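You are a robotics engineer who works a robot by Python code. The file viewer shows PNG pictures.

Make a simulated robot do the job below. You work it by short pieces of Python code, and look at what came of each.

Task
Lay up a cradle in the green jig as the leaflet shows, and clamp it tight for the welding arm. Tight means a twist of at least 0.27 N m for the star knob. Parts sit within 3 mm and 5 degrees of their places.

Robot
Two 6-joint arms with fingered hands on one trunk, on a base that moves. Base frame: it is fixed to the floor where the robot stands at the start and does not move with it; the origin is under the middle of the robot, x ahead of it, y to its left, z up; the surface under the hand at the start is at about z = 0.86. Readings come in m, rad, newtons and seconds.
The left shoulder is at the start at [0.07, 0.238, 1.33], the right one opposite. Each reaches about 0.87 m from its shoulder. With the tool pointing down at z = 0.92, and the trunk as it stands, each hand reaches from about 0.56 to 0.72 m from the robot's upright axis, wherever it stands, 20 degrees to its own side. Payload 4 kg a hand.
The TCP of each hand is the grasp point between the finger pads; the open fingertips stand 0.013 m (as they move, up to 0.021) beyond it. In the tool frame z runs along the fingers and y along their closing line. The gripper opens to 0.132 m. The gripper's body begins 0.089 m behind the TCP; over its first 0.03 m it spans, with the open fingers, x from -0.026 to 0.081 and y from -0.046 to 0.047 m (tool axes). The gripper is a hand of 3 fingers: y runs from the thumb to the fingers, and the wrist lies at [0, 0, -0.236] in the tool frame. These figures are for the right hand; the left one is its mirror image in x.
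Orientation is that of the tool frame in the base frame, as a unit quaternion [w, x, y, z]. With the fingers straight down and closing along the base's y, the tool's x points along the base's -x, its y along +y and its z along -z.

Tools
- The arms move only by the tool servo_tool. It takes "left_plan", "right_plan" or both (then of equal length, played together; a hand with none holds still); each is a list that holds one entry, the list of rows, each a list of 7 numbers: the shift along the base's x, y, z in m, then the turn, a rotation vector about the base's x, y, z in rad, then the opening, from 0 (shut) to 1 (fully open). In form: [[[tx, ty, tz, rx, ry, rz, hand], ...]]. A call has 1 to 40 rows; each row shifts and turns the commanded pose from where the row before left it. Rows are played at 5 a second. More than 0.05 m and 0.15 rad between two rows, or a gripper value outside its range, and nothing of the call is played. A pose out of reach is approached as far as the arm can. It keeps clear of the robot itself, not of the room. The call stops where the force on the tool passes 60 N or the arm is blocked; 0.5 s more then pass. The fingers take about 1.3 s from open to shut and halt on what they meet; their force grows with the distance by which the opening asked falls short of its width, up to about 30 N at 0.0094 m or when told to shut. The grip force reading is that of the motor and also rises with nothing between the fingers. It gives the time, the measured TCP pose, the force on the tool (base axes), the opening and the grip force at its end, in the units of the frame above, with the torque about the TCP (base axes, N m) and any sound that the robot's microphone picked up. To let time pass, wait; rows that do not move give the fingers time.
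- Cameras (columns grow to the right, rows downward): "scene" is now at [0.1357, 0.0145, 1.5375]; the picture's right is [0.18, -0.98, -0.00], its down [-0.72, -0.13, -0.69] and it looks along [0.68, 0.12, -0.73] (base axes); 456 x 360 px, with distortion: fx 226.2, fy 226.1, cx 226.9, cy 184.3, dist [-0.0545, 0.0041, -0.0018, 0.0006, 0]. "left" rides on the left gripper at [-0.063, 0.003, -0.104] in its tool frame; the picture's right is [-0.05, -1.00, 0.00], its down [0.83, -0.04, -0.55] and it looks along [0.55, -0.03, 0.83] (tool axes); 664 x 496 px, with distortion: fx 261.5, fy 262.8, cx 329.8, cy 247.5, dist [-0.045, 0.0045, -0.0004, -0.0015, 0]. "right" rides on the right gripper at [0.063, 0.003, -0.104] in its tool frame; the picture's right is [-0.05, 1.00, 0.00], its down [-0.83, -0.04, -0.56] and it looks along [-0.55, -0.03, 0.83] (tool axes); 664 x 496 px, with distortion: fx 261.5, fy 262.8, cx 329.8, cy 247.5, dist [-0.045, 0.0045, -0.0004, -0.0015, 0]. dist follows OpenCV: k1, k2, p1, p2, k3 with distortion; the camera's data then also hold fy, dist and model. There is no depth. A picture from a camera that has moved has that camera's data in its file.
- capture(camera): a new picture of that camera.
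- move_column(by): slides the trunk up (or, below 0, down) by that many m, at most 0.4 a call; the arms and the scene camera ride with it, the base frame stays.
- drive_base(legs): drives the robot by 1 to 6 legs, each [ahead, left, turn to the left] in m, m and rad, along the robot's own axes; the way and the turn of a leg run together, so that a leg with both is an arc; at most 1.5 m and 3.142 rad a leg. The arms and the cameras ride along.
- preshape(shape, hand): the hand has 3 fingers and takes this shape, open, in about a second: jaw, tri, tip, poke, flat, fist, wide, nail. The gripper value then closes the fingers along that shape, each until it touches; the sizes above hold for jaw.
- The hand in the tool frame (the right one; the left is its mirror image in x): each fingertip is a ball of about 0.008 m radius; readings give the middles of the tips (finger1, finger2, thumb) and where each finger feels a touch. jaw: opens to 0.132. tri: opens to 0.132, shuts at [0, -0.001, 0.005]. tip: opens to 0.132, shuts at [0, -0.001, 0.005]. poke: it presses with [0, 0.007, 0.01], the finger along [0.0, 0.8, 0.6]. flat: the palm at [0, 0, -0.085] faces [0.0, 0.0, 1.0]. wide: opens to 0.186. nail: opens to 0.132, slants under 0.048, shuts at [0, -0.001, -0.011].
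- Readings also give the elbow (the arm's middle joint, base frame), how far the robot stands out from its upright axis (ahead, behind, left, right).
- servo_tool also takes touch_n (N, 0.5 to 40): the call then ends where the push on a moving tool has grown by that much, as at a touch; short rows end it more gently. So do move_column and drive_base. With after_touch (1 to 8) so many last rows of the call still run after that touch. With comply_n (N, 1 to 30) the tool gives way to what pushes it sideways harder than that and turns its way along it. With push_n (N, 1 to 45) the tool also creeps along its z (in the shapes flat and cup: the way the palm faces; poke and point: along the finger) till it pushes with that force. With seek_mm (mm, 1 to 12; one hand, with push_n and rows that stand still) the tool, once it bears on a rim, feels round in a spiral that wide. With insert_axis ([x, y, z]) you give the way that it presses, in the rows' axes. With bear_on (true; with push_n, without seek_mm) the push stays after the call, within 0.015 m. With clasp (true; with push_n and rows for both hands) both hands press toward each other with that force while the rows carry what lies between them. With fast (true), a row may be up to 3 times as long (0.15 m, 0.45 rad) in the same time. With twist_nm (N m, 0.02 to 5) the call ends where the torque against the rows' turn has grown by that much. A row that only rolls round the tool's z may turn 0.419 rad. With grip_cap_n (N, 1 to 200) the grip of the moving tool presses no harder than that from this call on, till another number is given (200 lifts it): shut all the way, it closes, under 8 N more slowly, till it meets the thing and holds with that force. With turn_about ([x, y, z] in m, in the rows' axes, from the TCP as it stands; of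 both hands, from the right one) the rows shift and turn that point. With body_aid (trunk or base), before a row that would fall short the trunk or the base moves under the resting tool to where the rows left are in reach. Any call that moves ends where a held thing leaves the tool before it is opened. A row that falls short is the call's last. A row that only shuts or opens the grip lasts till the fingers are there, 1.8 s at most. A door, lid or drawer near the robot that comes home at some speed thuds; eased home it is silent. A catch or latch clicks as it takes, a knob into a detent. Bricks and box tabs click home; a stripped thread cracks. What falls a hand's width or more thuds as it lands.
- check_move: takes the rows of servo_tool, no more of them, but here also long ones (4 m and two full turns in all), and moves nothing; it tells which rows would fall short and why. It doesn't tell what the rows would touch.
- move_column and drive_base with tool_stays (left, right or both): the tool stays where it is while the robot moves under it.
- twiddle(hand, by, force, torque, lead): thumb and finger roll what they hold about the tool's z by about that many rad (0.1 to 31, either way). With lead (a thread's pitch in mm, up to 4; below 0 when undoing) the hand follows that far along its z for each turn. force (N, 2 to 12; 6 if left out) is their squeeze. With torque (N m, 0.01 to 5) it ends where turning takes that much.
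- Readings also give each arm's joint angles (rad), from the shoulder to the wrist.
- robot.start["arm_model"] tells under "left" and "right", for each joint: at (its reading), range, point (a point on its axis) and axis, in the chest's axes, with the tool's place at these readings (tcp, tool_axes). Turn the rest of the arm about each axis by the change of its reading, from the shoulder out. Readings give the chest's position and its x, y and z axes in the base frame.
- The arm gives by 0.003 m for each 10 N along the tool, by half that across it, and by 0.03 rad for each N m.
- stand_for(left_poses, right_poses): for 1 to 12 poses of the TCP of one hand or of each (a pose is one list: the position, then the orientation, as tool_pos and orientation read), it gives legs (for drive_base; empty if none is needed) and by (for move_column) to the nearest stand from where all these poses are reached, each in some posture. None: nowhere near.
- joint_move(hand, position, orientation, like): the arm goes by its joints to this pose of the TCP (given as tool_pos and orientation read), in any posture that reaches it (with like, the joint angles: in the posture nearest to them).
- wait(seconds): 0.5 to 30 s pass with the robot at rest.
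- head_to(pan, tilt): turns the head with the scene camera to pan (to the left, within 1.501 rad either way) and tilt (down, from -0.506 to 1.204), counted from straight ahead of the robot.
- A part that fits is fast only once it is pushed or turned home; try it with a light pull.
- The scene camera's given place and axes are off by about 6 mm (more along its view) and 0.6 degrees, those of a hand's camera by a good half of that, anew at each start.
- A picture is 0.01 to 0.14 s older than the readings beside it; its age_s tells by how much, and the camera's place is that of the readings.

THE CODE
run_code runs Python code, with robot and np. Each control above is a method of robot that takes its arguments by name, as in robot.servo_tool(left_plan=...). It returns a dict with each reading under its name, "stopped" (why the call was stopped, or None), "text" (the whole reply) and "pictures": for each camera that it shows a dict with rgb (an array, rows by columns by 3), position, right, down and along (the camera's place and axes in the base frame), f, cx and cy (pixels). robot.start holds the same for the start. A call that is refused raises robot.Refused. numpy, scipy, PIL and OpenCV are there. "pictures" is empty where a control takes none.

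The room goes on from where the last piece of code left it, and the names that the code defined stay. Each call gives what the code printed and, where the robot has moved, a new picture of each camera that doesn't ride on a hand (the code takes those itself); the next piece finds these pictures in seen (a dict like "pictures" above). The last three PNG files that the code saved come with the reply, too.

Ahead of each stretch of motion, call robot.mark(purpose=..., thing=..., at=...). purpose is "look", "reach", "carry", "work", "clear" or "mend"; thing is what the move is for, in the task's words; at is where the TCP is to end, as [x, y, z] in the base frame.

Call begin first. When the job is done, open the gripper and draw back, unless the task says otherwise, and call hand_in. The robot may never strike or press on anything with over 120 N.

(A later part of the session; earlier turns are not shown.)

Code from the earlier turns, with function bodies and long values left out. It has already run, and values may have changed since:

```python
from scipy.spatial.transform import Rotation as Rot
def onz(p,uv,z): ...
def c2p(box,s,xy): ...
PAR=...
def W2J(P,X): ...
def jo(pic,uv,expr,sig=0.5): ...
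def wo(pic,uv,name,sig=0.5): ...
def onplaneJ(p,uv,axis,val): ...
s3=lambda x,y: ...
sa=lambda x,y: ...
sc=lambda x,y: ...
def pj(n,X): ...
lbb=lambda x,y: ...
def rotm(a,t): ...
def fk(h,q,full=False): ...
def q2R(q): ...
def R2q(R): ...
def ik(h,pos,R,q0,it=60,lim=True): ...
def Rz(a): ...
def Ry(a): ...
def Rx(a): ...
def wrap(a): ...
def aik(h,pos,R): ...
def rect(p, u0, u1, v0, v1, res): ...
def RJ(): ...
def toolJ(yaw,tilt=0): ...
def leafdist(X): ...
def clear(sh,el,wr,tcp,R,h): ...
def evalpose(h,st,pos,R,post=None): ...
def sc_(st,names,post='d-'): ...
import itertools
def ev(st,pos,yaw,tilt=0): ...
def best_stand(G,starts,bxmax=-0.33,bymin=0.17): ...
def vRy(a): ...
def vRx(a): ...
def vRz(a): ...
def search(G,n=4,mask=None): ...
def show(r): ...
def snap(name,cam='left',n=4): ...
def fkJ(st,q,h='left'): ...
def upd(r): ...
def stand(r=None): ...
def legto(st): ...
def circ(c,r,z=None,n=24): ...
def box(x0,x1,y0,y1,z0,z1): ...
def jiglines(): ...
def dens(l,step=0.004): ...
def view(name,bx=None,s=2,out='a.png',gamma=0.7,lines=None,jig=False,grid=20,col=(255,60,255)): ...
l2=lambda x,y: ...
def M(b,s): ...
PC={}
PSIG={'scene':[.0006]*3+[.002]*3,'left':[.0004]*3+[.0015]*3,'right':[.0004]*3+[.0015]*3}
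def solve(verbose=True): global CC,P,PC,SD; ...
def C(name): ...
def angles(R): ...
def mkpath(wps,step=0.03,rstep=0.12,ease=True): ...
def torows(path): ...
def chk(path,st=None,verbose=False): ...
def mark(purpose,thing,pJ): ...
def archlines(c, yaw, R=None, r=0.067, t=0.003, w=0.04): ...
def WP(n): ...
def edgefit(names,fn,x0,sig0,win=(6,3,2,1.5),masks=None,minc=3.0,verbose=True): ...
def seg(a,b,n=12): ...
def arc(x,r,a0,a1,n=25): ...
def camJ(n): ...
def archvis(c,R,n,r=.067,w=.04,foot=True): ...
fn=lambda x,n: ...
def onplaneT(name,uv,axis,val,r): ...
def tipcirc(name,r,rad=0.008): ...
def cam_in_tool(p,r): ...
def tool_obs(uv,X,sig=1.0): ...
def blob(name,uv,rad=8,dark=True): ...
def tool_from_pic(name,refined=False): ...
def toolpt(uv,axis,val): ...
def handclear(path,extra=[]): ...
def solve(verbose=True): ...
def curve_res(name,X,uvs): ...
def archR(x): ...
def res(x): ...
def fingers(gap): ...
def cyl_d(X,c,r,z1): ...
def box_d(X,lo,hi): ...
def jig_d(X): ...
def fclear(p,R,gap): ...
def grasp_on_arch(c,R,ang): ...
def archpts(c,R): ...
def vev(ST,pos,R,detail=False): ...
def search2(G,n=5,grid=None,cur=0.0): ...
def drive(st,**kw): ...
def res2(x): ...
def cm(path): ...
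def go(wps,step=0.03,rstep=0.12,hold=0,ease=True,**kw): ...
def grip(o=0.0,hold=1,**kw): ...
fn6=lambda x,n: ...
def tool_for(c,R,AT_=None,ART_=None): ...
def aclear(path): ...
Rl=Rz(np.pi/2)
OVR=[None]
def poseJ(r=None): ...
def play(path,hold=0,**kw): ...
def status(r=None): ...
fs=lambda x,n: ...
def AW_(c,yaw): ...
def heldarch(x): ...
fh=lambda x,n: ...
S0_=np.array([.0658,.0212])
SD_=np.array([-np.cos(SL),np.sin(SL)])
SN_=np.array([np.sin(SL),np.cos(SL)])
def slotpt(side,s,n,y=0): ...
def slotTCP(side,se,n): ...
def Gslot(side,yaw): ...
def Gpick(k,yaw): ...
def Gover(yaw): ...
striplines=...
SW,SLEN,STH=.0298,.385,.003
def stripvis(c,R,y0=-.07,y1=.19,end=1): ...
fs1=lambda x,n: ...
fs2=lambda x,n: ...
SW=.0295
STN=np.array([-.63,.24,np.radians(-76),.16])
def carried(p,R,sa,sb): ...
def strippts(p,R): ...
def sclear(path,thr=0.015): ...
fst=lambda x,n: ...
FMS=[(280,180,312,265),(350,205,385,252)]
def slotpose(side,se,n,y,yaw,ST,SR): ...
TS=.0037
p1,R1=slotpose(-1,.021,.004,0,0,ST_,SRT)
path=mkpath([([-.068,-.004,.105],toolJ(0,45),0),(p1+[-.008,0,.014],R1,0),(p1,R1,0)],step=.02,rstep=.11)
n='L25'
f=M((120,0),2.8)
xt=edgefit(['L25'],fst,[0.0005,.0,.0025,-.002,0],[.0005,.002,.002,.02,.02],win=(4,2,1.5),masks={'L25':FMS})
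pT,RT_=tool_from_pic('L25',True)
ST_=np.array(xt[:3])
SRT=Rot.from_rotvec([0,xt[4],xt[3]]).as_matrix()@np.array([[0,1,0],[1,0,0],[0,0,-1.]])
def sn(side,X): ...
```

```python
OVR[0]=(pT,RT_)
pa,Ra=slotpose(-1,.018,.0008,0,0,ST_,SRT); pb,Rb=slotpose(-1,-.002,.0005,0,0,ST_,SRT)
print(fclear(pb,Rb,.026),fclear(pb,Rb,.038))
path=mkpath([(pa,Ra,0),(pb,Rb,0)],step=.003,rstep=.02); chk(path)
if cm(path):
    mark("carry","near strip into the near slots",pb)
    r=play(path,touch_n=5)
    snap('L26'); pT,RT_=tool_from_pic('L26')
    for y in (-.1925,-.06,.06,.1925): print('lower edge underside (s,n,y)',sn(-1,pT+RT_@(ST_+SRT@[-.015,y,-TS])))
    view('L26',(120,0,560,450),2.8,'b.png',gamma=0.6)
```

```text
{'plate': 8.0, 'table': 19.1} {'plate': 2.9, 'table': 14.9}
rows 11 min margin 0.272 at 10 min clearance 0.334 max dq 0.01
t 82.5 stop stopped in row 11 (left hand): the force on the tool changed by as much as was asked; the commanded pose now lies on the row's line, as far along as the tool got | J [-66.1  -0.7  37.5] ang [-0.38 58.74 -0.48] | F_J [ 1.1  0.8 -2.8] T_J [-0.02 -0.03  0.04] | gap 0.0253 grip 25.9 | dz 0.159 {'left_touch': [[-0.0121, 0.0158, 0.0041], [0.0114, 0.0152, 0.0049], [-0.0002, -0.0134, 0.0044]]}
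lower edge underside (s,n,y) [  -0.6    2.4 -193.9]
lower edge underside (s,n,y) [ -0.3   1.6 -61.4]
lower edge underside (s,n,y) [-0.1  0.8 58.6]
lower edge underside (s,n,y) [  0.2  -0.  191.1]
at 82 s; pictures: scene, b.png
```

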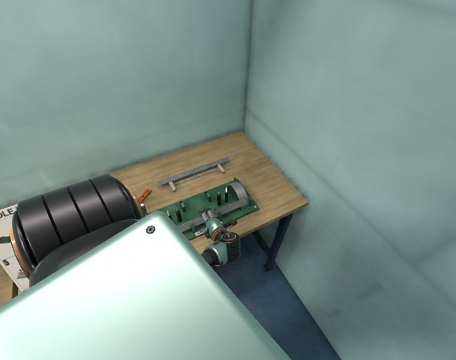

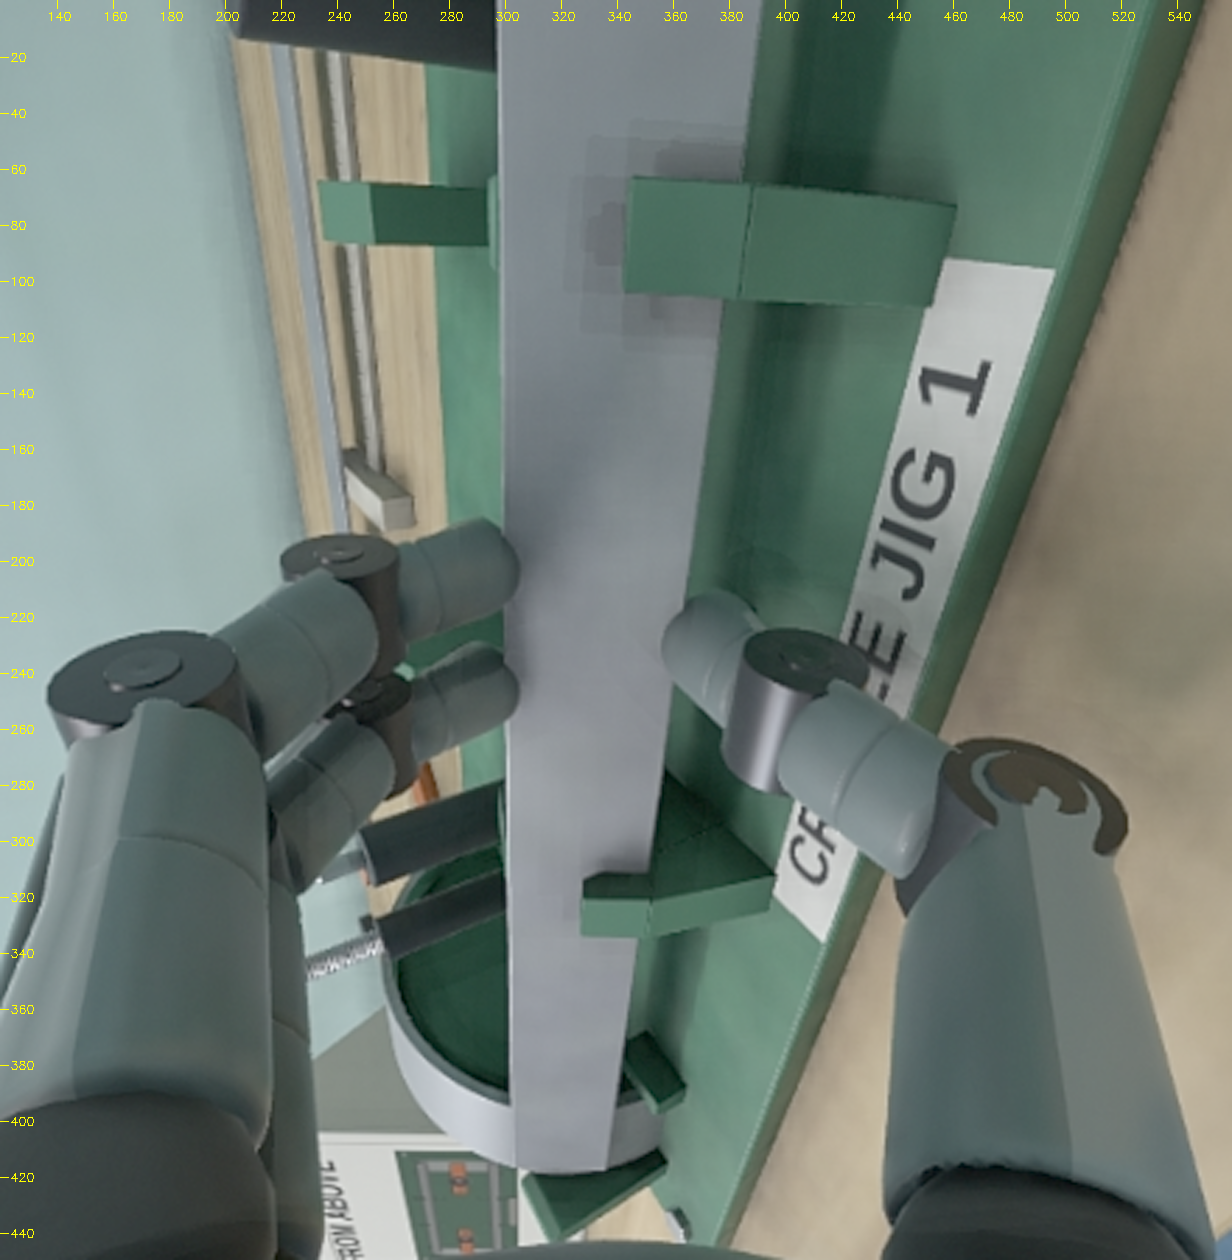

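```python
PAR.update(lx=(.076,.002),lz=(.0272,.002),mx=(.069,.002),mz=(.0393,.002))
n='L26'; f=M((120,0),2.8)
jo(n,f(956,205),'-qx1,-qy-qt,0');jo(n,f(932,306),'-qx1,-qy+qt,0');jo(n,f(777,875),'-qx1,qy-qt,0');jo(n,f(768,908),'-qx1,qy+qt,0');jo(n,f(370,183),'qx0,-qy-qt,qz0');jo(n,f(373,243),'qx0,-qy+qt,qz0');jo(n,f(318,181),'qx2,-qy-qt,qz2');jo(n,f(323,241),'qx2,-qy+qt,qz2')
jo(n,f(752,184),'-lx,-qy-qt,lz');jo(n,f(741,297),'-lx,-qy+qt,lz');jo(n,f(633,177),'-mx,-qy-qt,mz');jo(n,f(624,291),'-mx,-qy+qt,mz');jo(n,f(583,899),'-mx,qy-qt,mz');jo(n,f(581,934),'-mx,qy+qt,mz');jo(n,f(651,901),'-lx,qy-qt,lz');jo(n,f(648,937),'-lx,qy+qt,lz')
jo(n,f(686,1086),'-x1,i0,0',.7);jo(n,f(645,1031),'-x0,i0,0',.7);jo(n,f(558,1239),'-x1,o1,oh',.7)
solve(False); print(PC['L26']*1000,[round(P[k]*1000,1) for k in ['lx','lz','mx','mz']])
pT,RT_=tool_from_pic('L26',True); print(pT*1000,angles(RT_))
# strip fitted in the jig frame, lying at slope
def fslot(side,end):
    def fn_(x,n):
        Rs=Ry(np.radians(side*58.5)); c=slotpt(side,x[0]+.015,x[1],x[2])
        return [c+l@Rs.T for l in [seg([s*SW/2,end*-.04,0],[s*SW/2,end*.19,0],60) for s in (-1,1)]+[seg([-.012,end*SLEN/2,0],[.012,end*SLEN/2,0],8)]]
    return fn_
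xz=edgefit(['L26'],fslot(-1,1),[0,.004,0],[.003,.003,.01],win=(3,2,1.5),masks={'L26':FMS+[(322,305,400,338)]})
xt=edgefit(['L26'],fst,[0.0005,.0,.0025,-.002,0],[.0005,.002,.002,.02,.02],win=(4,2,1.5),masks={'L26':FMS+[(322,305,400,338),(335,55,470,112)]})
view('L26',(250,370,400,450),9,'a.png',gamma=0.7,grid=10,lines=fslot(-1,1)(xz,'L26')+archlines([0,.1845,0],0,Rl,.0678,.004,.04))
view('L26',(250,370,400,450),9,'b.png',gamma=0.7,grid=10)
```

```text
[-0.67    0.1234  0.4937 -1.0707  0.3118  1.4407] [np.float64(76.1), np.float64(27.9), np.float64(68.7), np.float64(39.8)]
[-64.7808  -1.1663  38.5341] [-0.2 58.7 -0.3]
fit [0.0008 0.0054 0.0008] ± [0.     0.0003 0.0009] n [99] med res px 0.24
fit [ 0.0005  0.0004  0.003  -0.0014  0.0097] ± [0.0005 0.0001 0.0003 0.0006 0.0023] n [84] med res px 0.22
at 82 s; pictures: a.png, b.png
```

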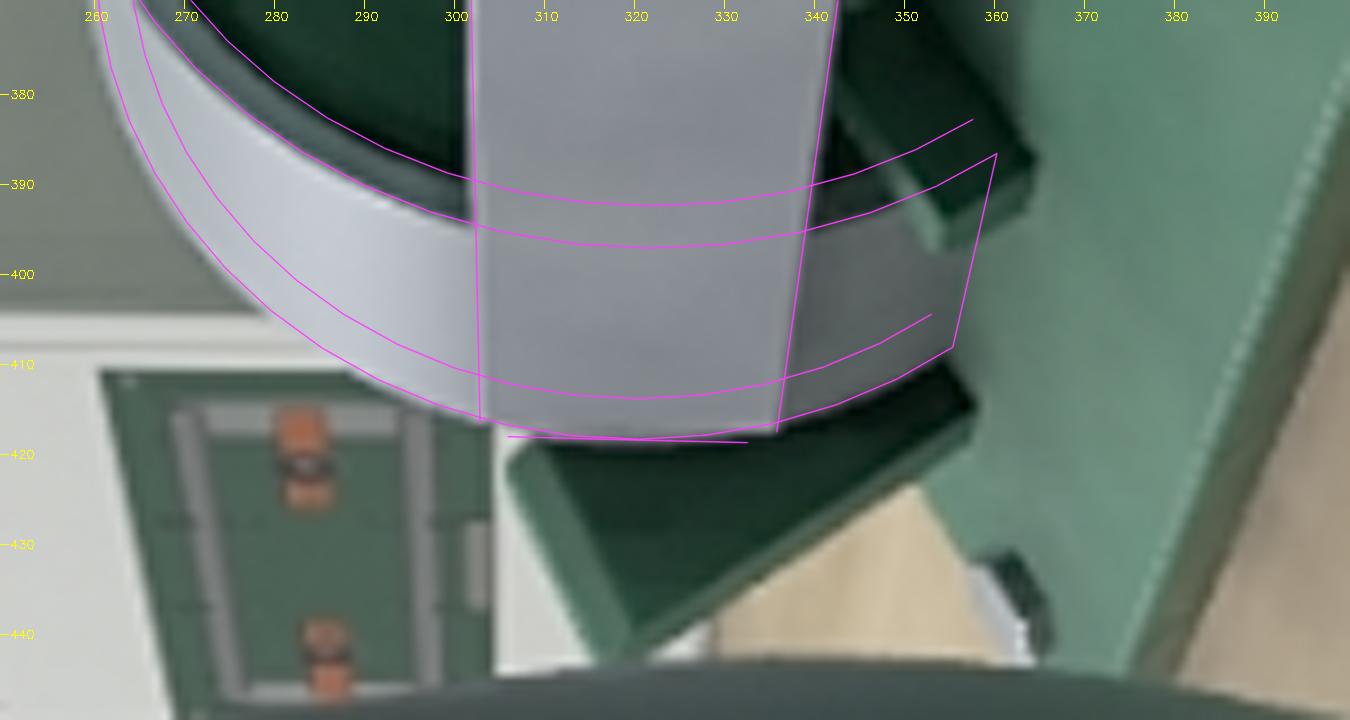

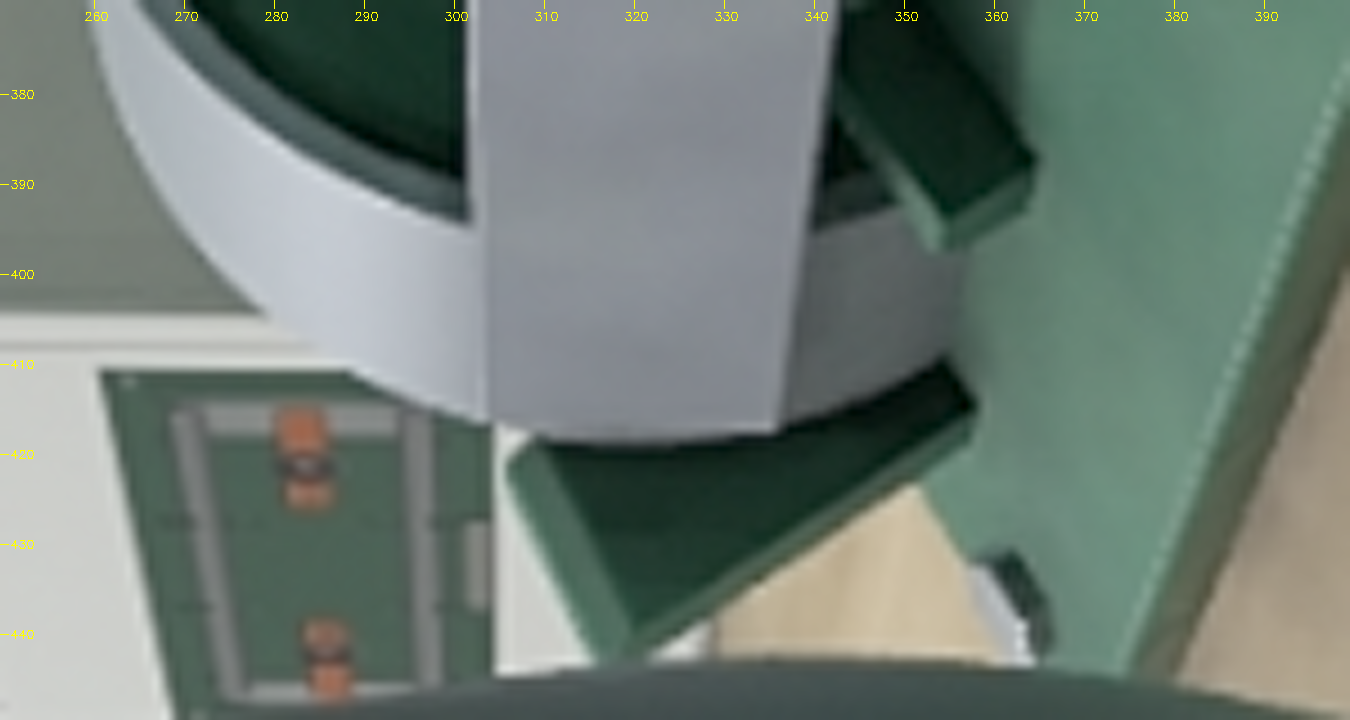

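```python
p,R=poseJ()
mark("clear","near strip",p-R[:,2]*.04+[0,0,.01])
path=[(p,R,.275),(p,R,.275),(p-R[:,2]*.005,R,.275),(p-R[:,2]*.018,R,.275),(p-R[:,2]*.032+[0,0,.008],R,.275),(p-R[:,2]*.036+[0,0,.022],R,.275)]
chk(path)
if cm(path):
    r=play(path,hold=1)
    snap('L27'); view('L27',(120,0,560,450),2.8,'b.png',gamma=0.6,lines=fslot(-1,1)([0,.0045,0],'L27'))
```

```text
rows 6 min margin 0.208 at 5 min clearance 0.339 max dq 0.08
t 85.4 stop None | J [-98.    0.9  79.2] ang [-0.25 58.83 -0.51] | F_J [ 0.1  0.4 -0.5] T_J [ 0.01 -0.04  0.02] | gap 0.0361 grip 0.0 | dz 0.16 {}
at 85 s; pictures: scene, b.png
```

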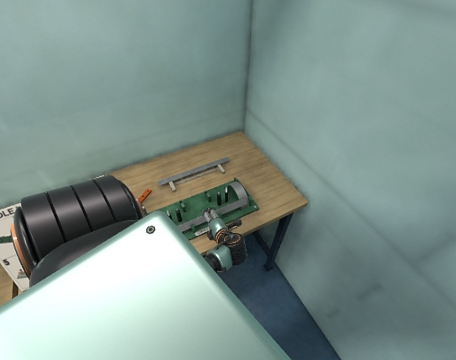

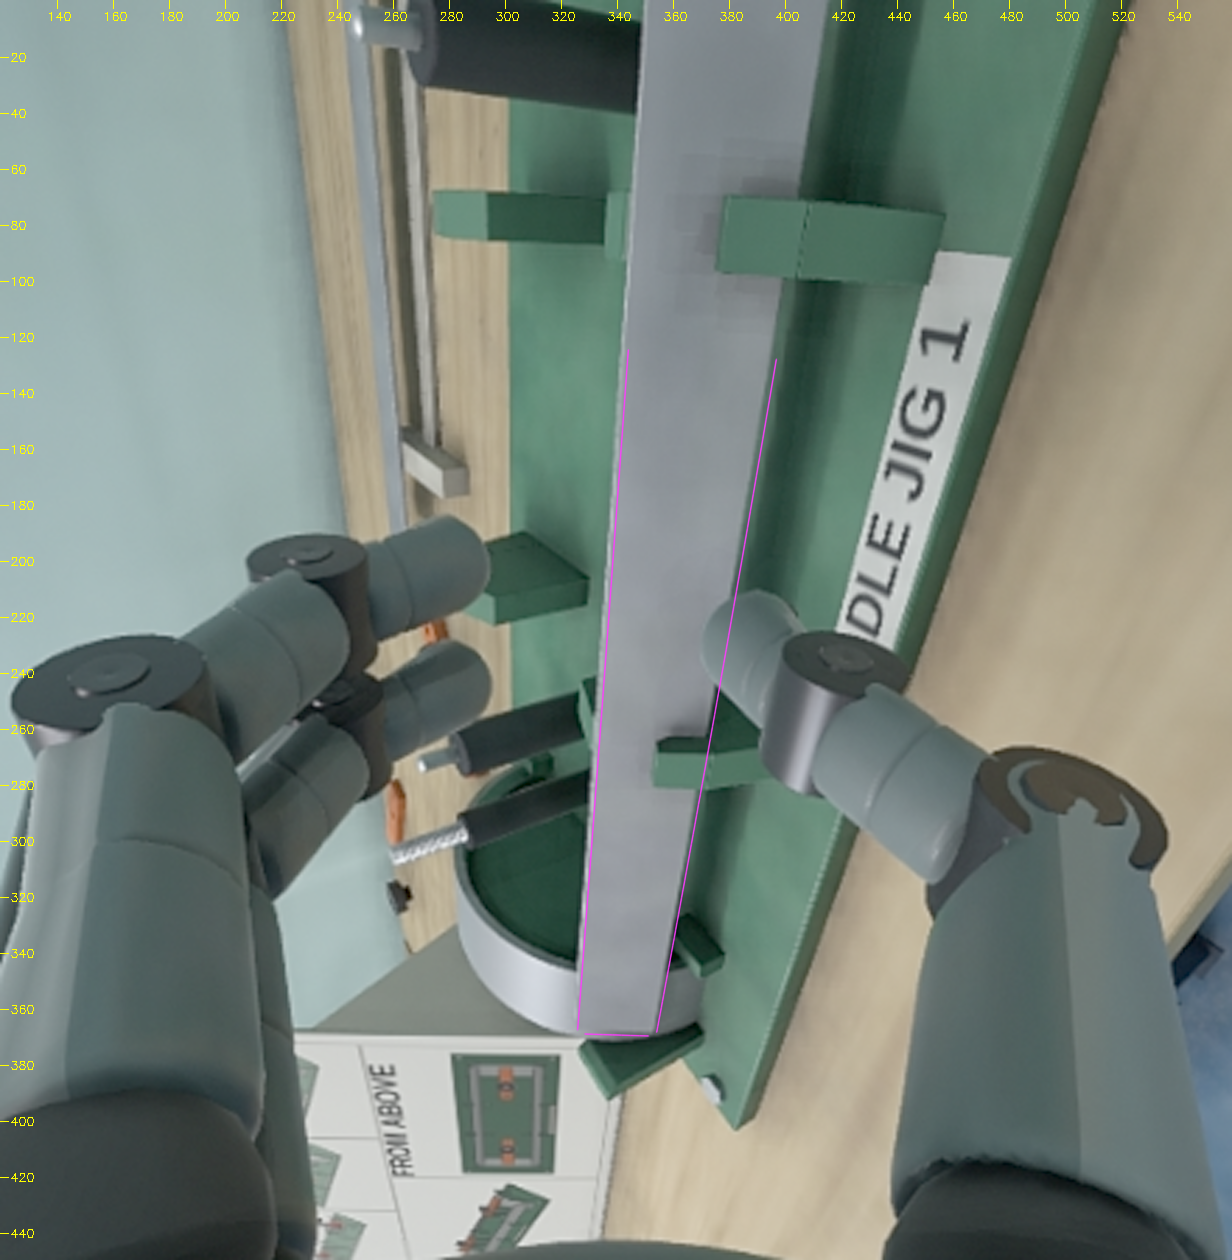

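```python
print('distal',toolpt((240,197.5),0,-.0205)*1000,'outer',toolpt((219.5,201),0,-.0205)*1000,'middle',toolpt((170,239),0,-.0225)*1000, 'outer',toolpt((137,247),0,-.0225)*1000)
ST0=np.array([0.0003,.0003,.0028]); SR0=np.array([[0,1,0],[1,0,0],[0,0,-1.]])
for se in (0,.003):
    pb,Rb=slotpose(1,se,.0006,0,0,ST0,SR0); print(pb,angles(Rb),fclear(pb,Rb,.025),fclear(pb,Rb,.033))
GRID=np.array(list(itertools.product(np.arange(-.44,-.29,.01),np.arange(.12,.46,.02),np.radians(np.arange(-104,-49,3)),[.12,.14,.16])))
Gfar=Gpick(1,0)+[([.17,-.03,.07],toolJ(0,-20)),([.10,0,.08],toolJ(0,-45))]+Gslot(1,0)
Gs1=[([.198,.21,.002],toolJ(37.7)),([.19,.2,.05],toolJ(37.7)),([.1,.16,.12],toolJ(15))]
GstL=[([0,.138,.076],toolJ(0)),([0,.138,.12],toolJ(0))]
GstR=[([0,-.138,.076],toolJ(-180)),([0,-.138,.12],toolJ(-180))]
Gs2=[([.385,.472,.002],toolJ(-20)),([.38,.45,.05],toolJ(-20)),([.33,.25,.07],toolJ(-40))]
Gk1=[([.372,.319,.008],toolJ(-20)),([.36,.3,.05],toolJ(-20))]; Gk2=[([.383,.586,.008],toolJ(-20)),([.38,.56,.05],toolJ(-20))]
for nm,G in [('far',Gfar),('far s1 L',Gfar+Gs1+GstL),('s1 L',Gs1+GstL),('s2 R',Gs2+GstR),('k1 L',Gk1+GstL),('k2 R',Gk2+GstR),('k2 L',Gk2+GstL),('all but far',Gs1+Gs2+GstL+GstR+Gk1+Gk2),('s2 k1 k2 L R',Gs2+GstL+GstR+Gk1+Gk2)]:
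    print(nm); search2(G,3)
```

```text
distal [-20.5     36.2184 -13.2124] outer [-20.5     42.61   -17.0726] middle [-22.5     45.3766 -46.4492] outer [-22.5     51.7478 -50.7801]
[ 0.0639 -0.0003  0.038 ] [  0.  -58.5   0. ] {'plate': 5.2, 'table': 17.2} {'plate': 2.7, 'table': 14.7}
[ 0.0623 -0.0003  0.0405] [  0.  -58.5   0. ] {'plate': 7.8, 'table': 19.8} {'plate': 5.2, 'table': 17.2}
far
[-0.3   0.14 -1.34  0.16] -77 [0.35 0.42 0.32 0.4  0.31 0.32 0.33]
[-0.31  0.24 -1.5   0.16] -86 [0.37 0.43 0.32 0.4  0.32 0.31 0.33]
[-0.31  0.14 -1.34  0.16] -77 [0.37 0.43 0.31 0.4  0.33 0.33 0.31]

far s1 L
[-0.29  0.3  -1.4   0.16] -80 [0.31 0.25 0.2  0.19 0.23 0.2  0.2  0.09 0.12 0.17 0.26 0.16]
[-0.29  0.24 -1.29  0.16] -74 [0.28 0.22 0.17 0.16 0.22 0.18 0.21 0.08 0.11 0.13 0.22 0.1 ]
[-0.29  0.34 -1.4   0.14] -80 [0.29 0.21 0.12 0.1  0.19 0.14 0.15 0.08 0.12 0.24 0.21 0.17]

s1 L
[-0.29  0.36 -1.5   0.16] -86 [0.1  0.11 0.14 0.34 0.22]
[-0.29  0.4  -1.55  0.16] -89 [0.1  0.14 0.18 0.27 0.22]
[-0.29  0.44 -1.61  0.16] -92 [0.1  0.16 0.19 0.21 0.17]

s2 R
[-0.35  0.36 -1.34  0.16] -77 [0.08 0.08 0.09 0.11 0.11]
[-0.35  0.38 -1.34  0.16] -77 [0.12 0.07 0.15 0.11 0.1 ]
[-0.35  0.4  -1.34  0.16] -77 [0.16 0.07 0.21 0.1  0.1 ]

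k1 L
[-0.35  0.24 -1.08  0.16] -62 [0.28 0.25 0.26 0.24]
[-0.36  0.26 -1.13  0.16] -65 [0.24 0.24 0.33 0.26]
[-0.35  0.22 -1.03  0.16] -59 [0.26 0.29 0.25 0.23]

k2 R
[-0.34  0.42 -1.34  0.16] -77 [0.08 0.09 0.05 0.07]
[-0.33  0.4  -1.34  0.16] -77 [0.1  0.05 0.06 0.06]
[-0.33  0.42 -1.34  0.16] -77 [0.16 0.05 0.06 0.06]

k2 L
[-0.35  0.44 -1.24  0.16] -71 [0.12 0.1  0.11 0.11]
[-0.35  0.44 -1.29  0.16] -74 [0.09 0.09 0.19 0.15]
[-0.37  0.44 -1.19  0.14] -68 [0.09 0.08 0.1  0.1 ]

all but far
[-0.34  0.44 -1.45  0.16] -83 [0.   0.12 0.25 0.22 0.03 0.13 0.34 0.21 0.11 0.18 0.3  0.15 0.02 0.03]
[-0.33  0.4  -1.4   0.16] -80 [0.01 0.13 0.25 0.26 0.   0.08 0.32 0.2  0.12 0.12 0.28 0.11 0.02 0.01]
[-0.33  0.42 -1.4   0.16] -80 [-0.    0.11  0.23  0.25 -0.    0.15  0.3   0.18  0.11  0.11  0.31  0.15  0.11  0.  ]

s2 k1 k2 L R
[-0.34  0.42 -1.34  0.16] -77 [0.25 0.05 0.26 0.25 0.17 0.05 0.07 0.32 0.24 0.08 0.09]
[-0.34  0.4  -1.29  0.16] -74 [0.24 0.06 0.29 0.2  0.16 0.03 0.02 0.33 0.27 0.05 0.09]
[-0.34  0.44 -1.45  0.16] -83 [0.22 0.03 0.13 0.34 0.21 0.11 0.18 0.3  0.15 0.02 0.03]
at 85 s; pictures: none, as the robot has not moved
```

```python
print('right leg foot',W2J(P,onz(C('S4'),s3(962,992),0.0)))
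view('L27',(500,250,664,450),5,'a.png',gamma=0.5)
view('L2',(150,250,330,400),5,'b.png',gamma=0.5)
s24=STN.copy()
for q in [(885,655),(915,440),(990,355),(1280,335),(960,705),(1240,675),(852,600),(940,345)]:
    uv=c2p((150,0),2.5,q); X=W2J(P,onz(C('L24'),uv,0.22)); print(q,Rz(1.3294)[:2,:2]@(X[:2]-[-.6317,.2395]))
```

```text
right leg foot [-0.1344 -0.416  -0.8725]
(885, 655) [-0.1658  0.1936]
(915, 440) [0.1447 0.203 ]
(990, 355) [0.2367 0.1419]
(1280, 335) [ 0.2334 -0.1153]
(960, 705) [-0.2491  0.085 ]
(1240, 675) [-0.1831 -0.2175]
(852, 600) [-0.0761  0.2467]
(940, 345) [0.2523 0.1931]
at 85 s; pictures: a.png, b.png
```

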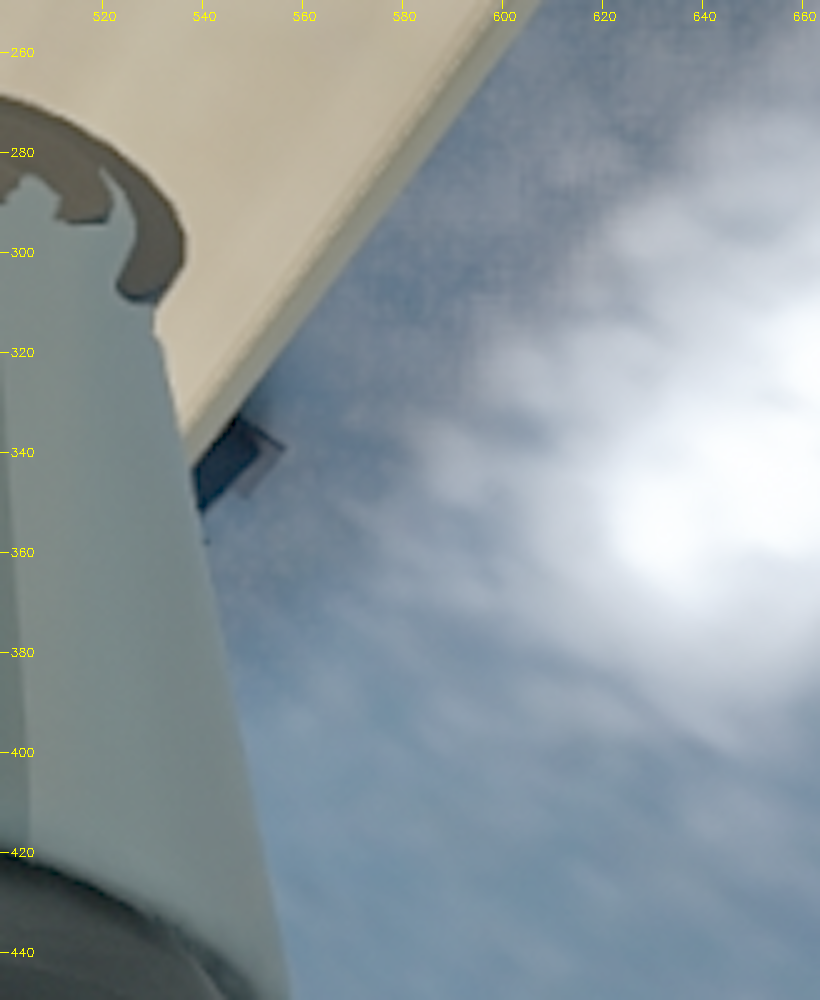

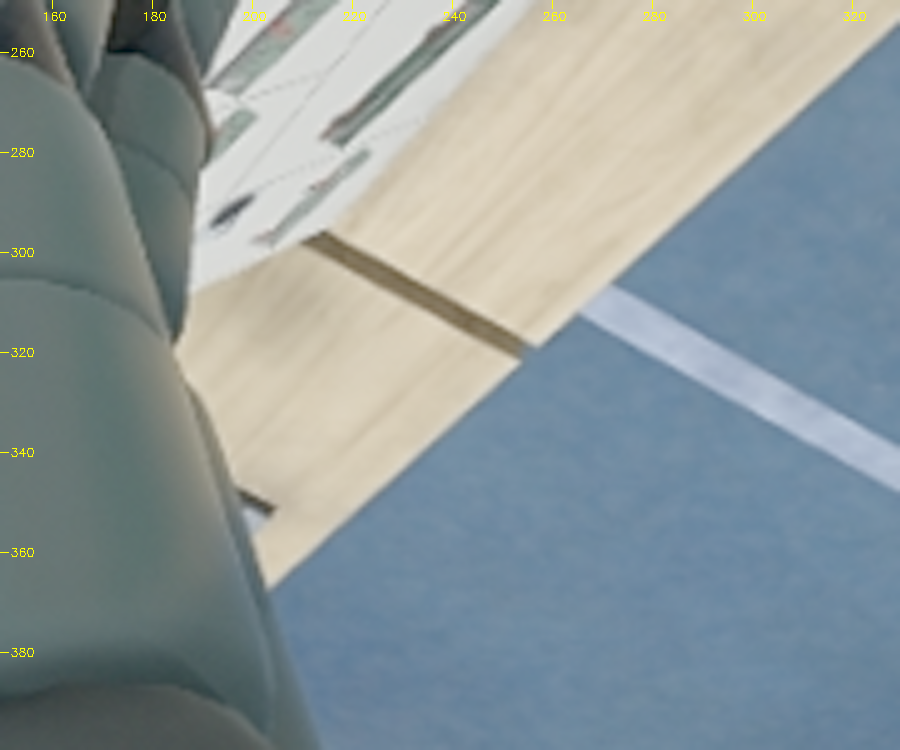

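```python
LEG=W2J(P,onz(C('L27'),(557,339),0.0)); print('left leg corner',LEG)
def standclear(ST):
    ST=np.atleast_2d(ST); c,s=np.cos(ST[:,2]),np.sin(ST[:,2]); out=[]
    for L in ([LEG[0],LEG[1]],[LEG[0]+.07,LEG[1]],[-.165,-.385]):
        dx,dy=L[0]-ST[:,0],L[1]-ST[:,1]; u,v=c*dx+s*dy,-s*dx+c*dy
        out.append(np.hypot(np.maximum(np.abs(u)-.25,0),np.maximum(np.abs(v)-.25,0)))
    for u,v in [(-.03,.115),(-.23,.115)]: out.append(-.17-(ST[:,0]+c*u-s*v))
    out.append(ST[:,1]+.475+np.minimum(s*.42+c*-.45,s*.47+c*-.33))   # right hand against the wall
    return np.min(out,0)
GRID=np.array(list(itertools.product(np.arange(-.48,-.29,.01),np.arange(.12,.48,.02),np.radians(np.arange(-104,-29,3)),[.08,.10,.12,.14,.16])))
GRID=GRID[standclear(GRID)>0.04]
for nm,G in [('far',Gfar),('far s1 L',Gfar+Gs1+GstL),('s1',Gs1),('s1 L',Gs1+GstL),('s2',Gs2),('s2 R',Gs2+GstR),('k1 L',Gk1+GstL),('k1 R',Gk1+GstR),('k2',Gk2),('k2 L',Gk2+GstL)]:
    print(nm); search2(G,2)
```

```text
left leg corner [-0.1405  0.6516 -0.8725]
far
[-0.32  0.18 -1.4   0.16] -80 [0.37 0.42 0.33 0.41 0.34 0.32 0.29]
[-0.32  0.14 -1.34  0.16] -77 [0.38 0.44 0.3  0.39 0.34 0.34 0.29]

far s1 L
[-0.31  0.24 -1.24  0.16] -71 [0.35 0.28 0.18 0.17 0.22 0.19 0.18 0.05 0.17 0.17 0.28 0.14]
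[-0.31  0.26 -1.24  0.14] -71 [0.3  0.23 0.11 0.09 0.2  0.16 0.15 0.05 0.09 0.15 0.24 0.1 ]

s1
[-0.32  0.32 -1.4   0.16] -80 [0.07 0.12 0.06]
[-0.32  0.3  -1.34  0.16] -77 [0.06 0.16 0.15]

s1 L
[-0.32  0.32 -1.4   0.16] -80 [0.07 0.12 0.06 0.35 0.21]
[-0.32  0.3  -1.34  0.16] -77 [0.06 0.16 0.15 0.34 0.2 ]

s2
[-0.33  0.38 -1.08  0.16] -62 [0.29 0.23 0.23]
[-0.34  0.38 -1.08  0.16] -62 [0.23 0.25 0.22]

s2 R
[-0.39  0.4  -1.24  0.12] -71 [0.08 0.06 0.28 0.06 0.05]
[-0.39  0.38 -1.24  0.12] -71 [0.05 0.04 0.26 0.06 0.06]

k1 L
[-0.35  0.24 -1.08  0.16] -62 [0.28 0.25 0.26 0.24]
[-0.36  0.26 -1.13  0.16] -65 [0.24 0.24 0.33 0.26]

k1 R
[-0.39  0.42 -1.34  0.12] -77 [0.19 0.18 0.16 0.16]
[-0.42  0.4  -1.29  0.08] -74 [0.15 0.15 0.16 0.16]

k2
[-0.3   0.38 -0.87  0.16] -50 [0.3  0.29]
[-0.31  0.38 -0.87  0.16] -50 [0.28 0.31]

k2 L
[-0.37  0.44 -1.19  0.14] -68 [0.09 0.08 0.1  0.1 ]
[-0.39  0.46 -1.13  0.12] -65 [0.07 0.12 0.07 0.06]
at 85 s; pictures: none, as the robot has not moved
```

```python
STF=np.array([-.325,.19,np.radians(-80.5),.16]); print(standclear(STF),np.round([vev(STF,*g_)[0] for g_ in Gfar],2))
s0=stand(); pre=carried([.225,-.075,.128],toolJ(0,8),STF,s0); print(pre[0],angles(pre[1]))
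path=mkpath([([-.095,-.005,.11],toolJ(1,42),None),(pre[0],pre[1],None)],step=.03,rstep=.145); chk(path); print([fclear(p_,R_,.036) for p_,R_,o in path])
print([fclear(*carried(pre[0],pre[1],s0,s0+(STF-s0)*t),.036) for t in np.linspace(0,1,12)])
if cm(path):
    mark("reach","far strip",[.2407,-.0758,.010])
    r=play(path); r=drive(STF)
    r=go([([.2405,-.079,.042],toolJ(0),.29)],step=.03,hold=2)
    snap('L28'); view('L28',lines=striplines([.2407,-.0758,.0066],Rz(np.radians(-.1)),w=SW),jig=True)
    view('L28',(230,340,430,440),6,'b.png',grid=10)
    view('L28',(470,0,664,400),3,'c.png',grid=10,gamma=0.55)
```

```text
[0.0465] [0.37 0.41 0.34 0.41 0.33 0.32 0.28]
[-0.0624  0.0176  0.128 ] [4.37 7.98 0.61]
rows 9 min margin 0.233 at 0 min clearance 0.247 max dq 0.26
[{}, {}, {}, {}, {}, {}, {}, {}, {}]
[{}, {}, {}, {}, {}, {}, {}, {}, {}, {}, {}, {}]
t 88.2 stop None | J [-62.   16.4 126.7] ang [4.62 7.91 0.83] | F_J [ 0.8 -0.1  1.1] T_J [0.01 0.02 0.02] | gap 0.0359 grip 0.1 | dz 0.159 {}
t 90.8 stop None | J [225.6 -77.5 126. ] ang [0.22 7.91 0.36] | F_J [ 0.6 -0.3 -1.2] T_J [ 0.02  0.03 -0.05] | gap 0.0359 grip 0.2 | dz 0.159 {}
stand [-0.3215  0.1878 -1.4058  0.1594] -80.54694421451147
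rows 5 min margin 0.345 at 0 min clearance 0.099 max dq 0.11
t 93.0 stop None | J [241.3 -78.9  43. ] ang [ 0.04 -0.02 -0.16] | F_J [ 0.4  0.  -0. ] T_J [-0.    0.03 -0.01] | gap 0.0379 grip 0.0 | dz 0.16 {}
at 93 s; pictures: scene, a.png, b.png, c.png
```

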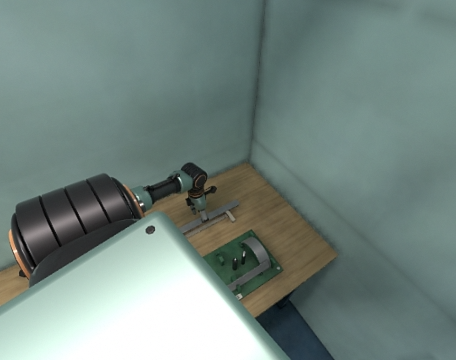

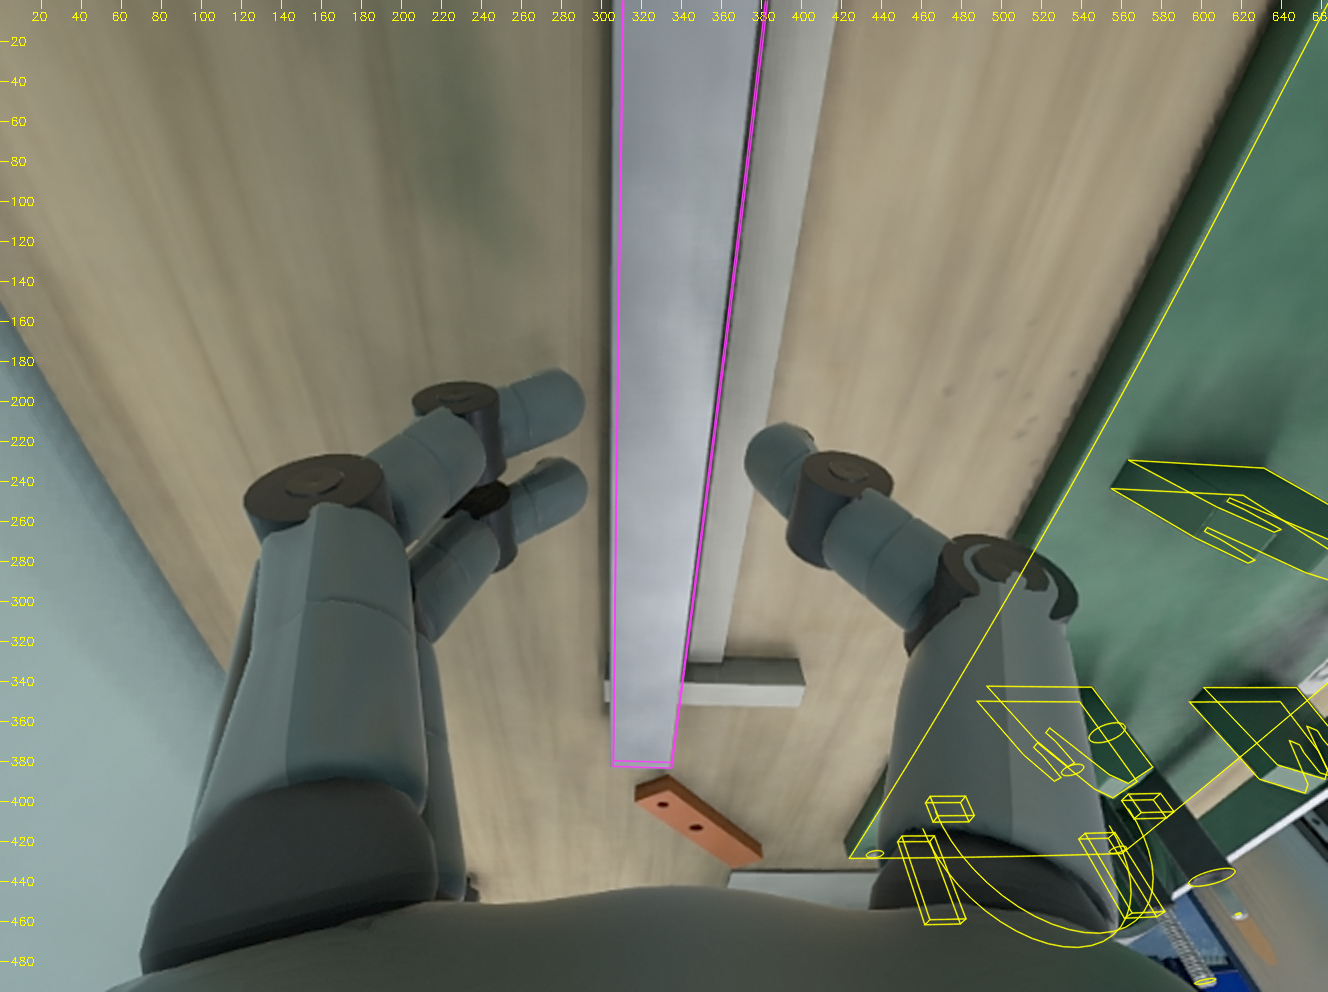

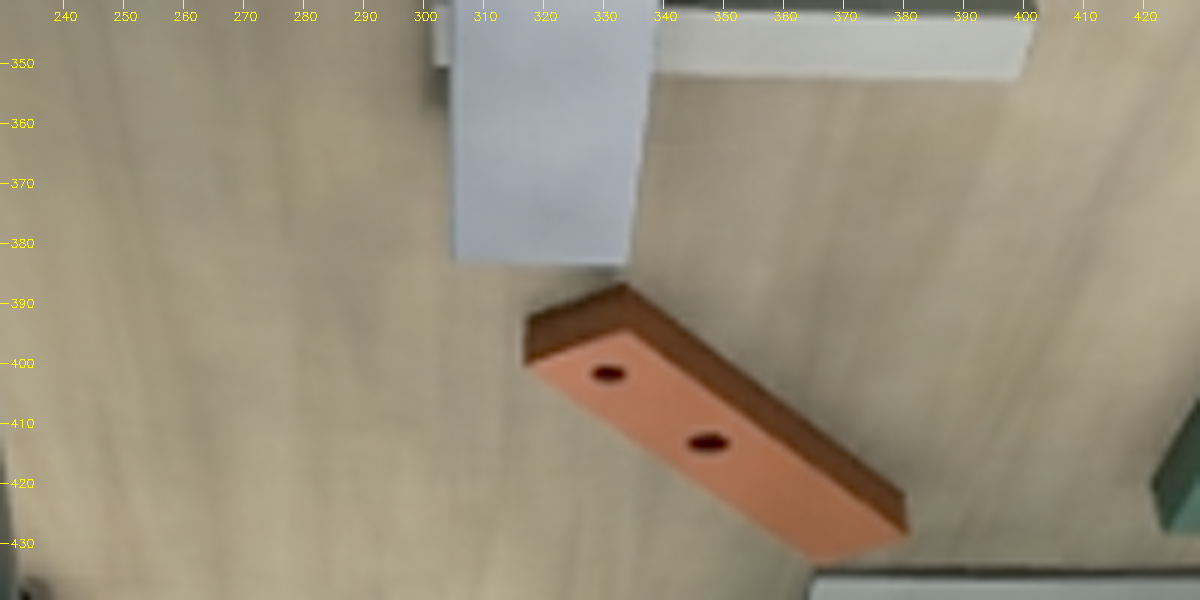

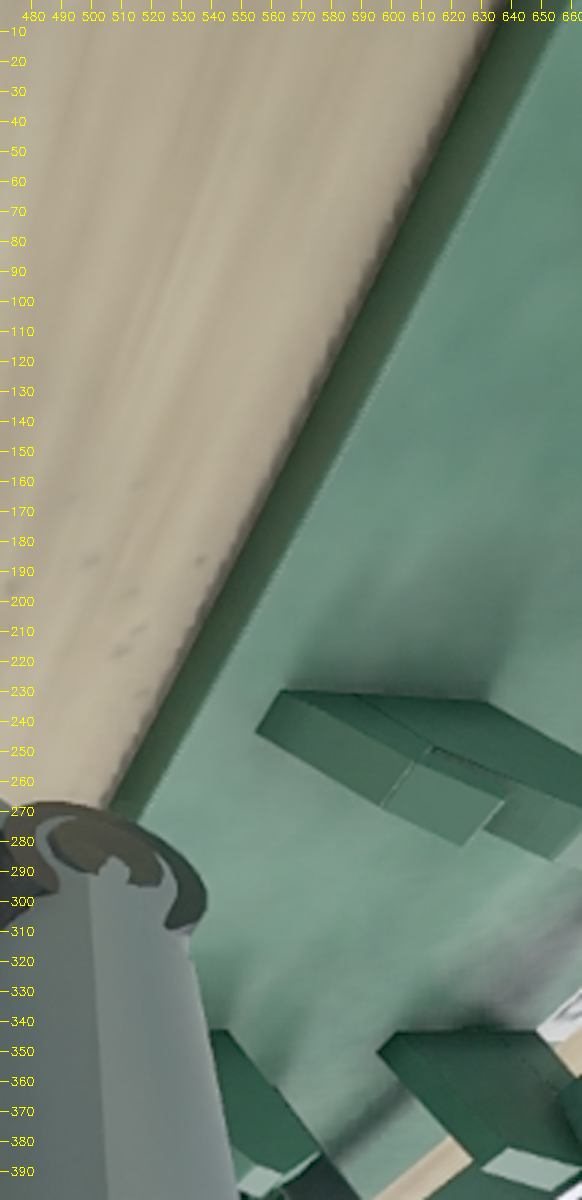

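```python
n='L28'; f=M((230,340),6)
wo(n,f(627,264),'s2l');wo(n,f(455,262),'s2lf');wo(n,f(608,373),'h2',.3);wo(n,f(708,443),'h1',.3);jo(n,f(1167,534),'px,py,0')
f=M((470,0),3); jo(n,f(282,689),'qx1,-qy-qt,0');jo(n,f(255,733),'qx1,-qy+qt,0');jo(n,f(487,701),'qx0,-qy-qt,0');jo(n,f(464,848),'mx,-qy+qt,mz');jo(n,f(503,801),'mx,-qy-qt,mz');jo(n,f(381,808),'lx,-qy+qt,lz');jo(n,f(398,1031),'-qx0,qy-qt,0');jo(n,f(376,1051),'-qx0,qy+qt,0');jo(n,f(227,1030),'qx0,qy-qt,0')
solve(False); print(PC['L28']*1000,WP('s2l')*1000,WP('s2lf')*1000,WP('s2r')*1000)
xq=edgefit(['L28'],fs2,[.2415,-.0758,.0067,0,.0295],[.003,.0005,.0005,.02,.001],win=(4,2,1.5))
pT,RT_=tool_from_pic('L28',True); print(pT,angles(RT_)); OVR[0]=(pT,RT_)
pgs=np.array([xq[0],-.0758,.0067-.0018+.0042]); ys=np.degrees(xq[3])
path=mkpath([(pgs+[0,0,.012],toolJ(ys),None),(pgs,toolJ(ys),None)],step=.012)
if cm(path):
    r=play(path,hold=1)
    snap('L29'); view('L29',(150,0,664,450),2.5,'a.png',lines=fs2(xq,'L29'),jig=True)
```

```text
[ 0.5906 -0.0856  0.2965 -0.1145 -1.1305  1.0334] [227.0982 116.8027   6.5671] [256.6165 116.8193   6.8067] [ 225.7762 -268.808     6.1672]
fit [ 0.2417 -0.0758  0.0067 -0.0013  0.0296] ± [0.     0.0004 0.0003 0.0006 0.0001] n [88] med res px 0.2
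[ 0.2416 -0.0803  0.0428] [ 0.01 -0.03 -0.15]
t 94.4 stop None | J [240.4 -74.6   8.5] ang [ 0.02 -0.02 -0.16] | F_J [ 0.2 -0.2  0.5] T_J [-0.03 -0.02 -0.01] | gap 0.0379 grip 0.2 | dz 0.16 {}
at 94 s; pictures: scene, a.png
```

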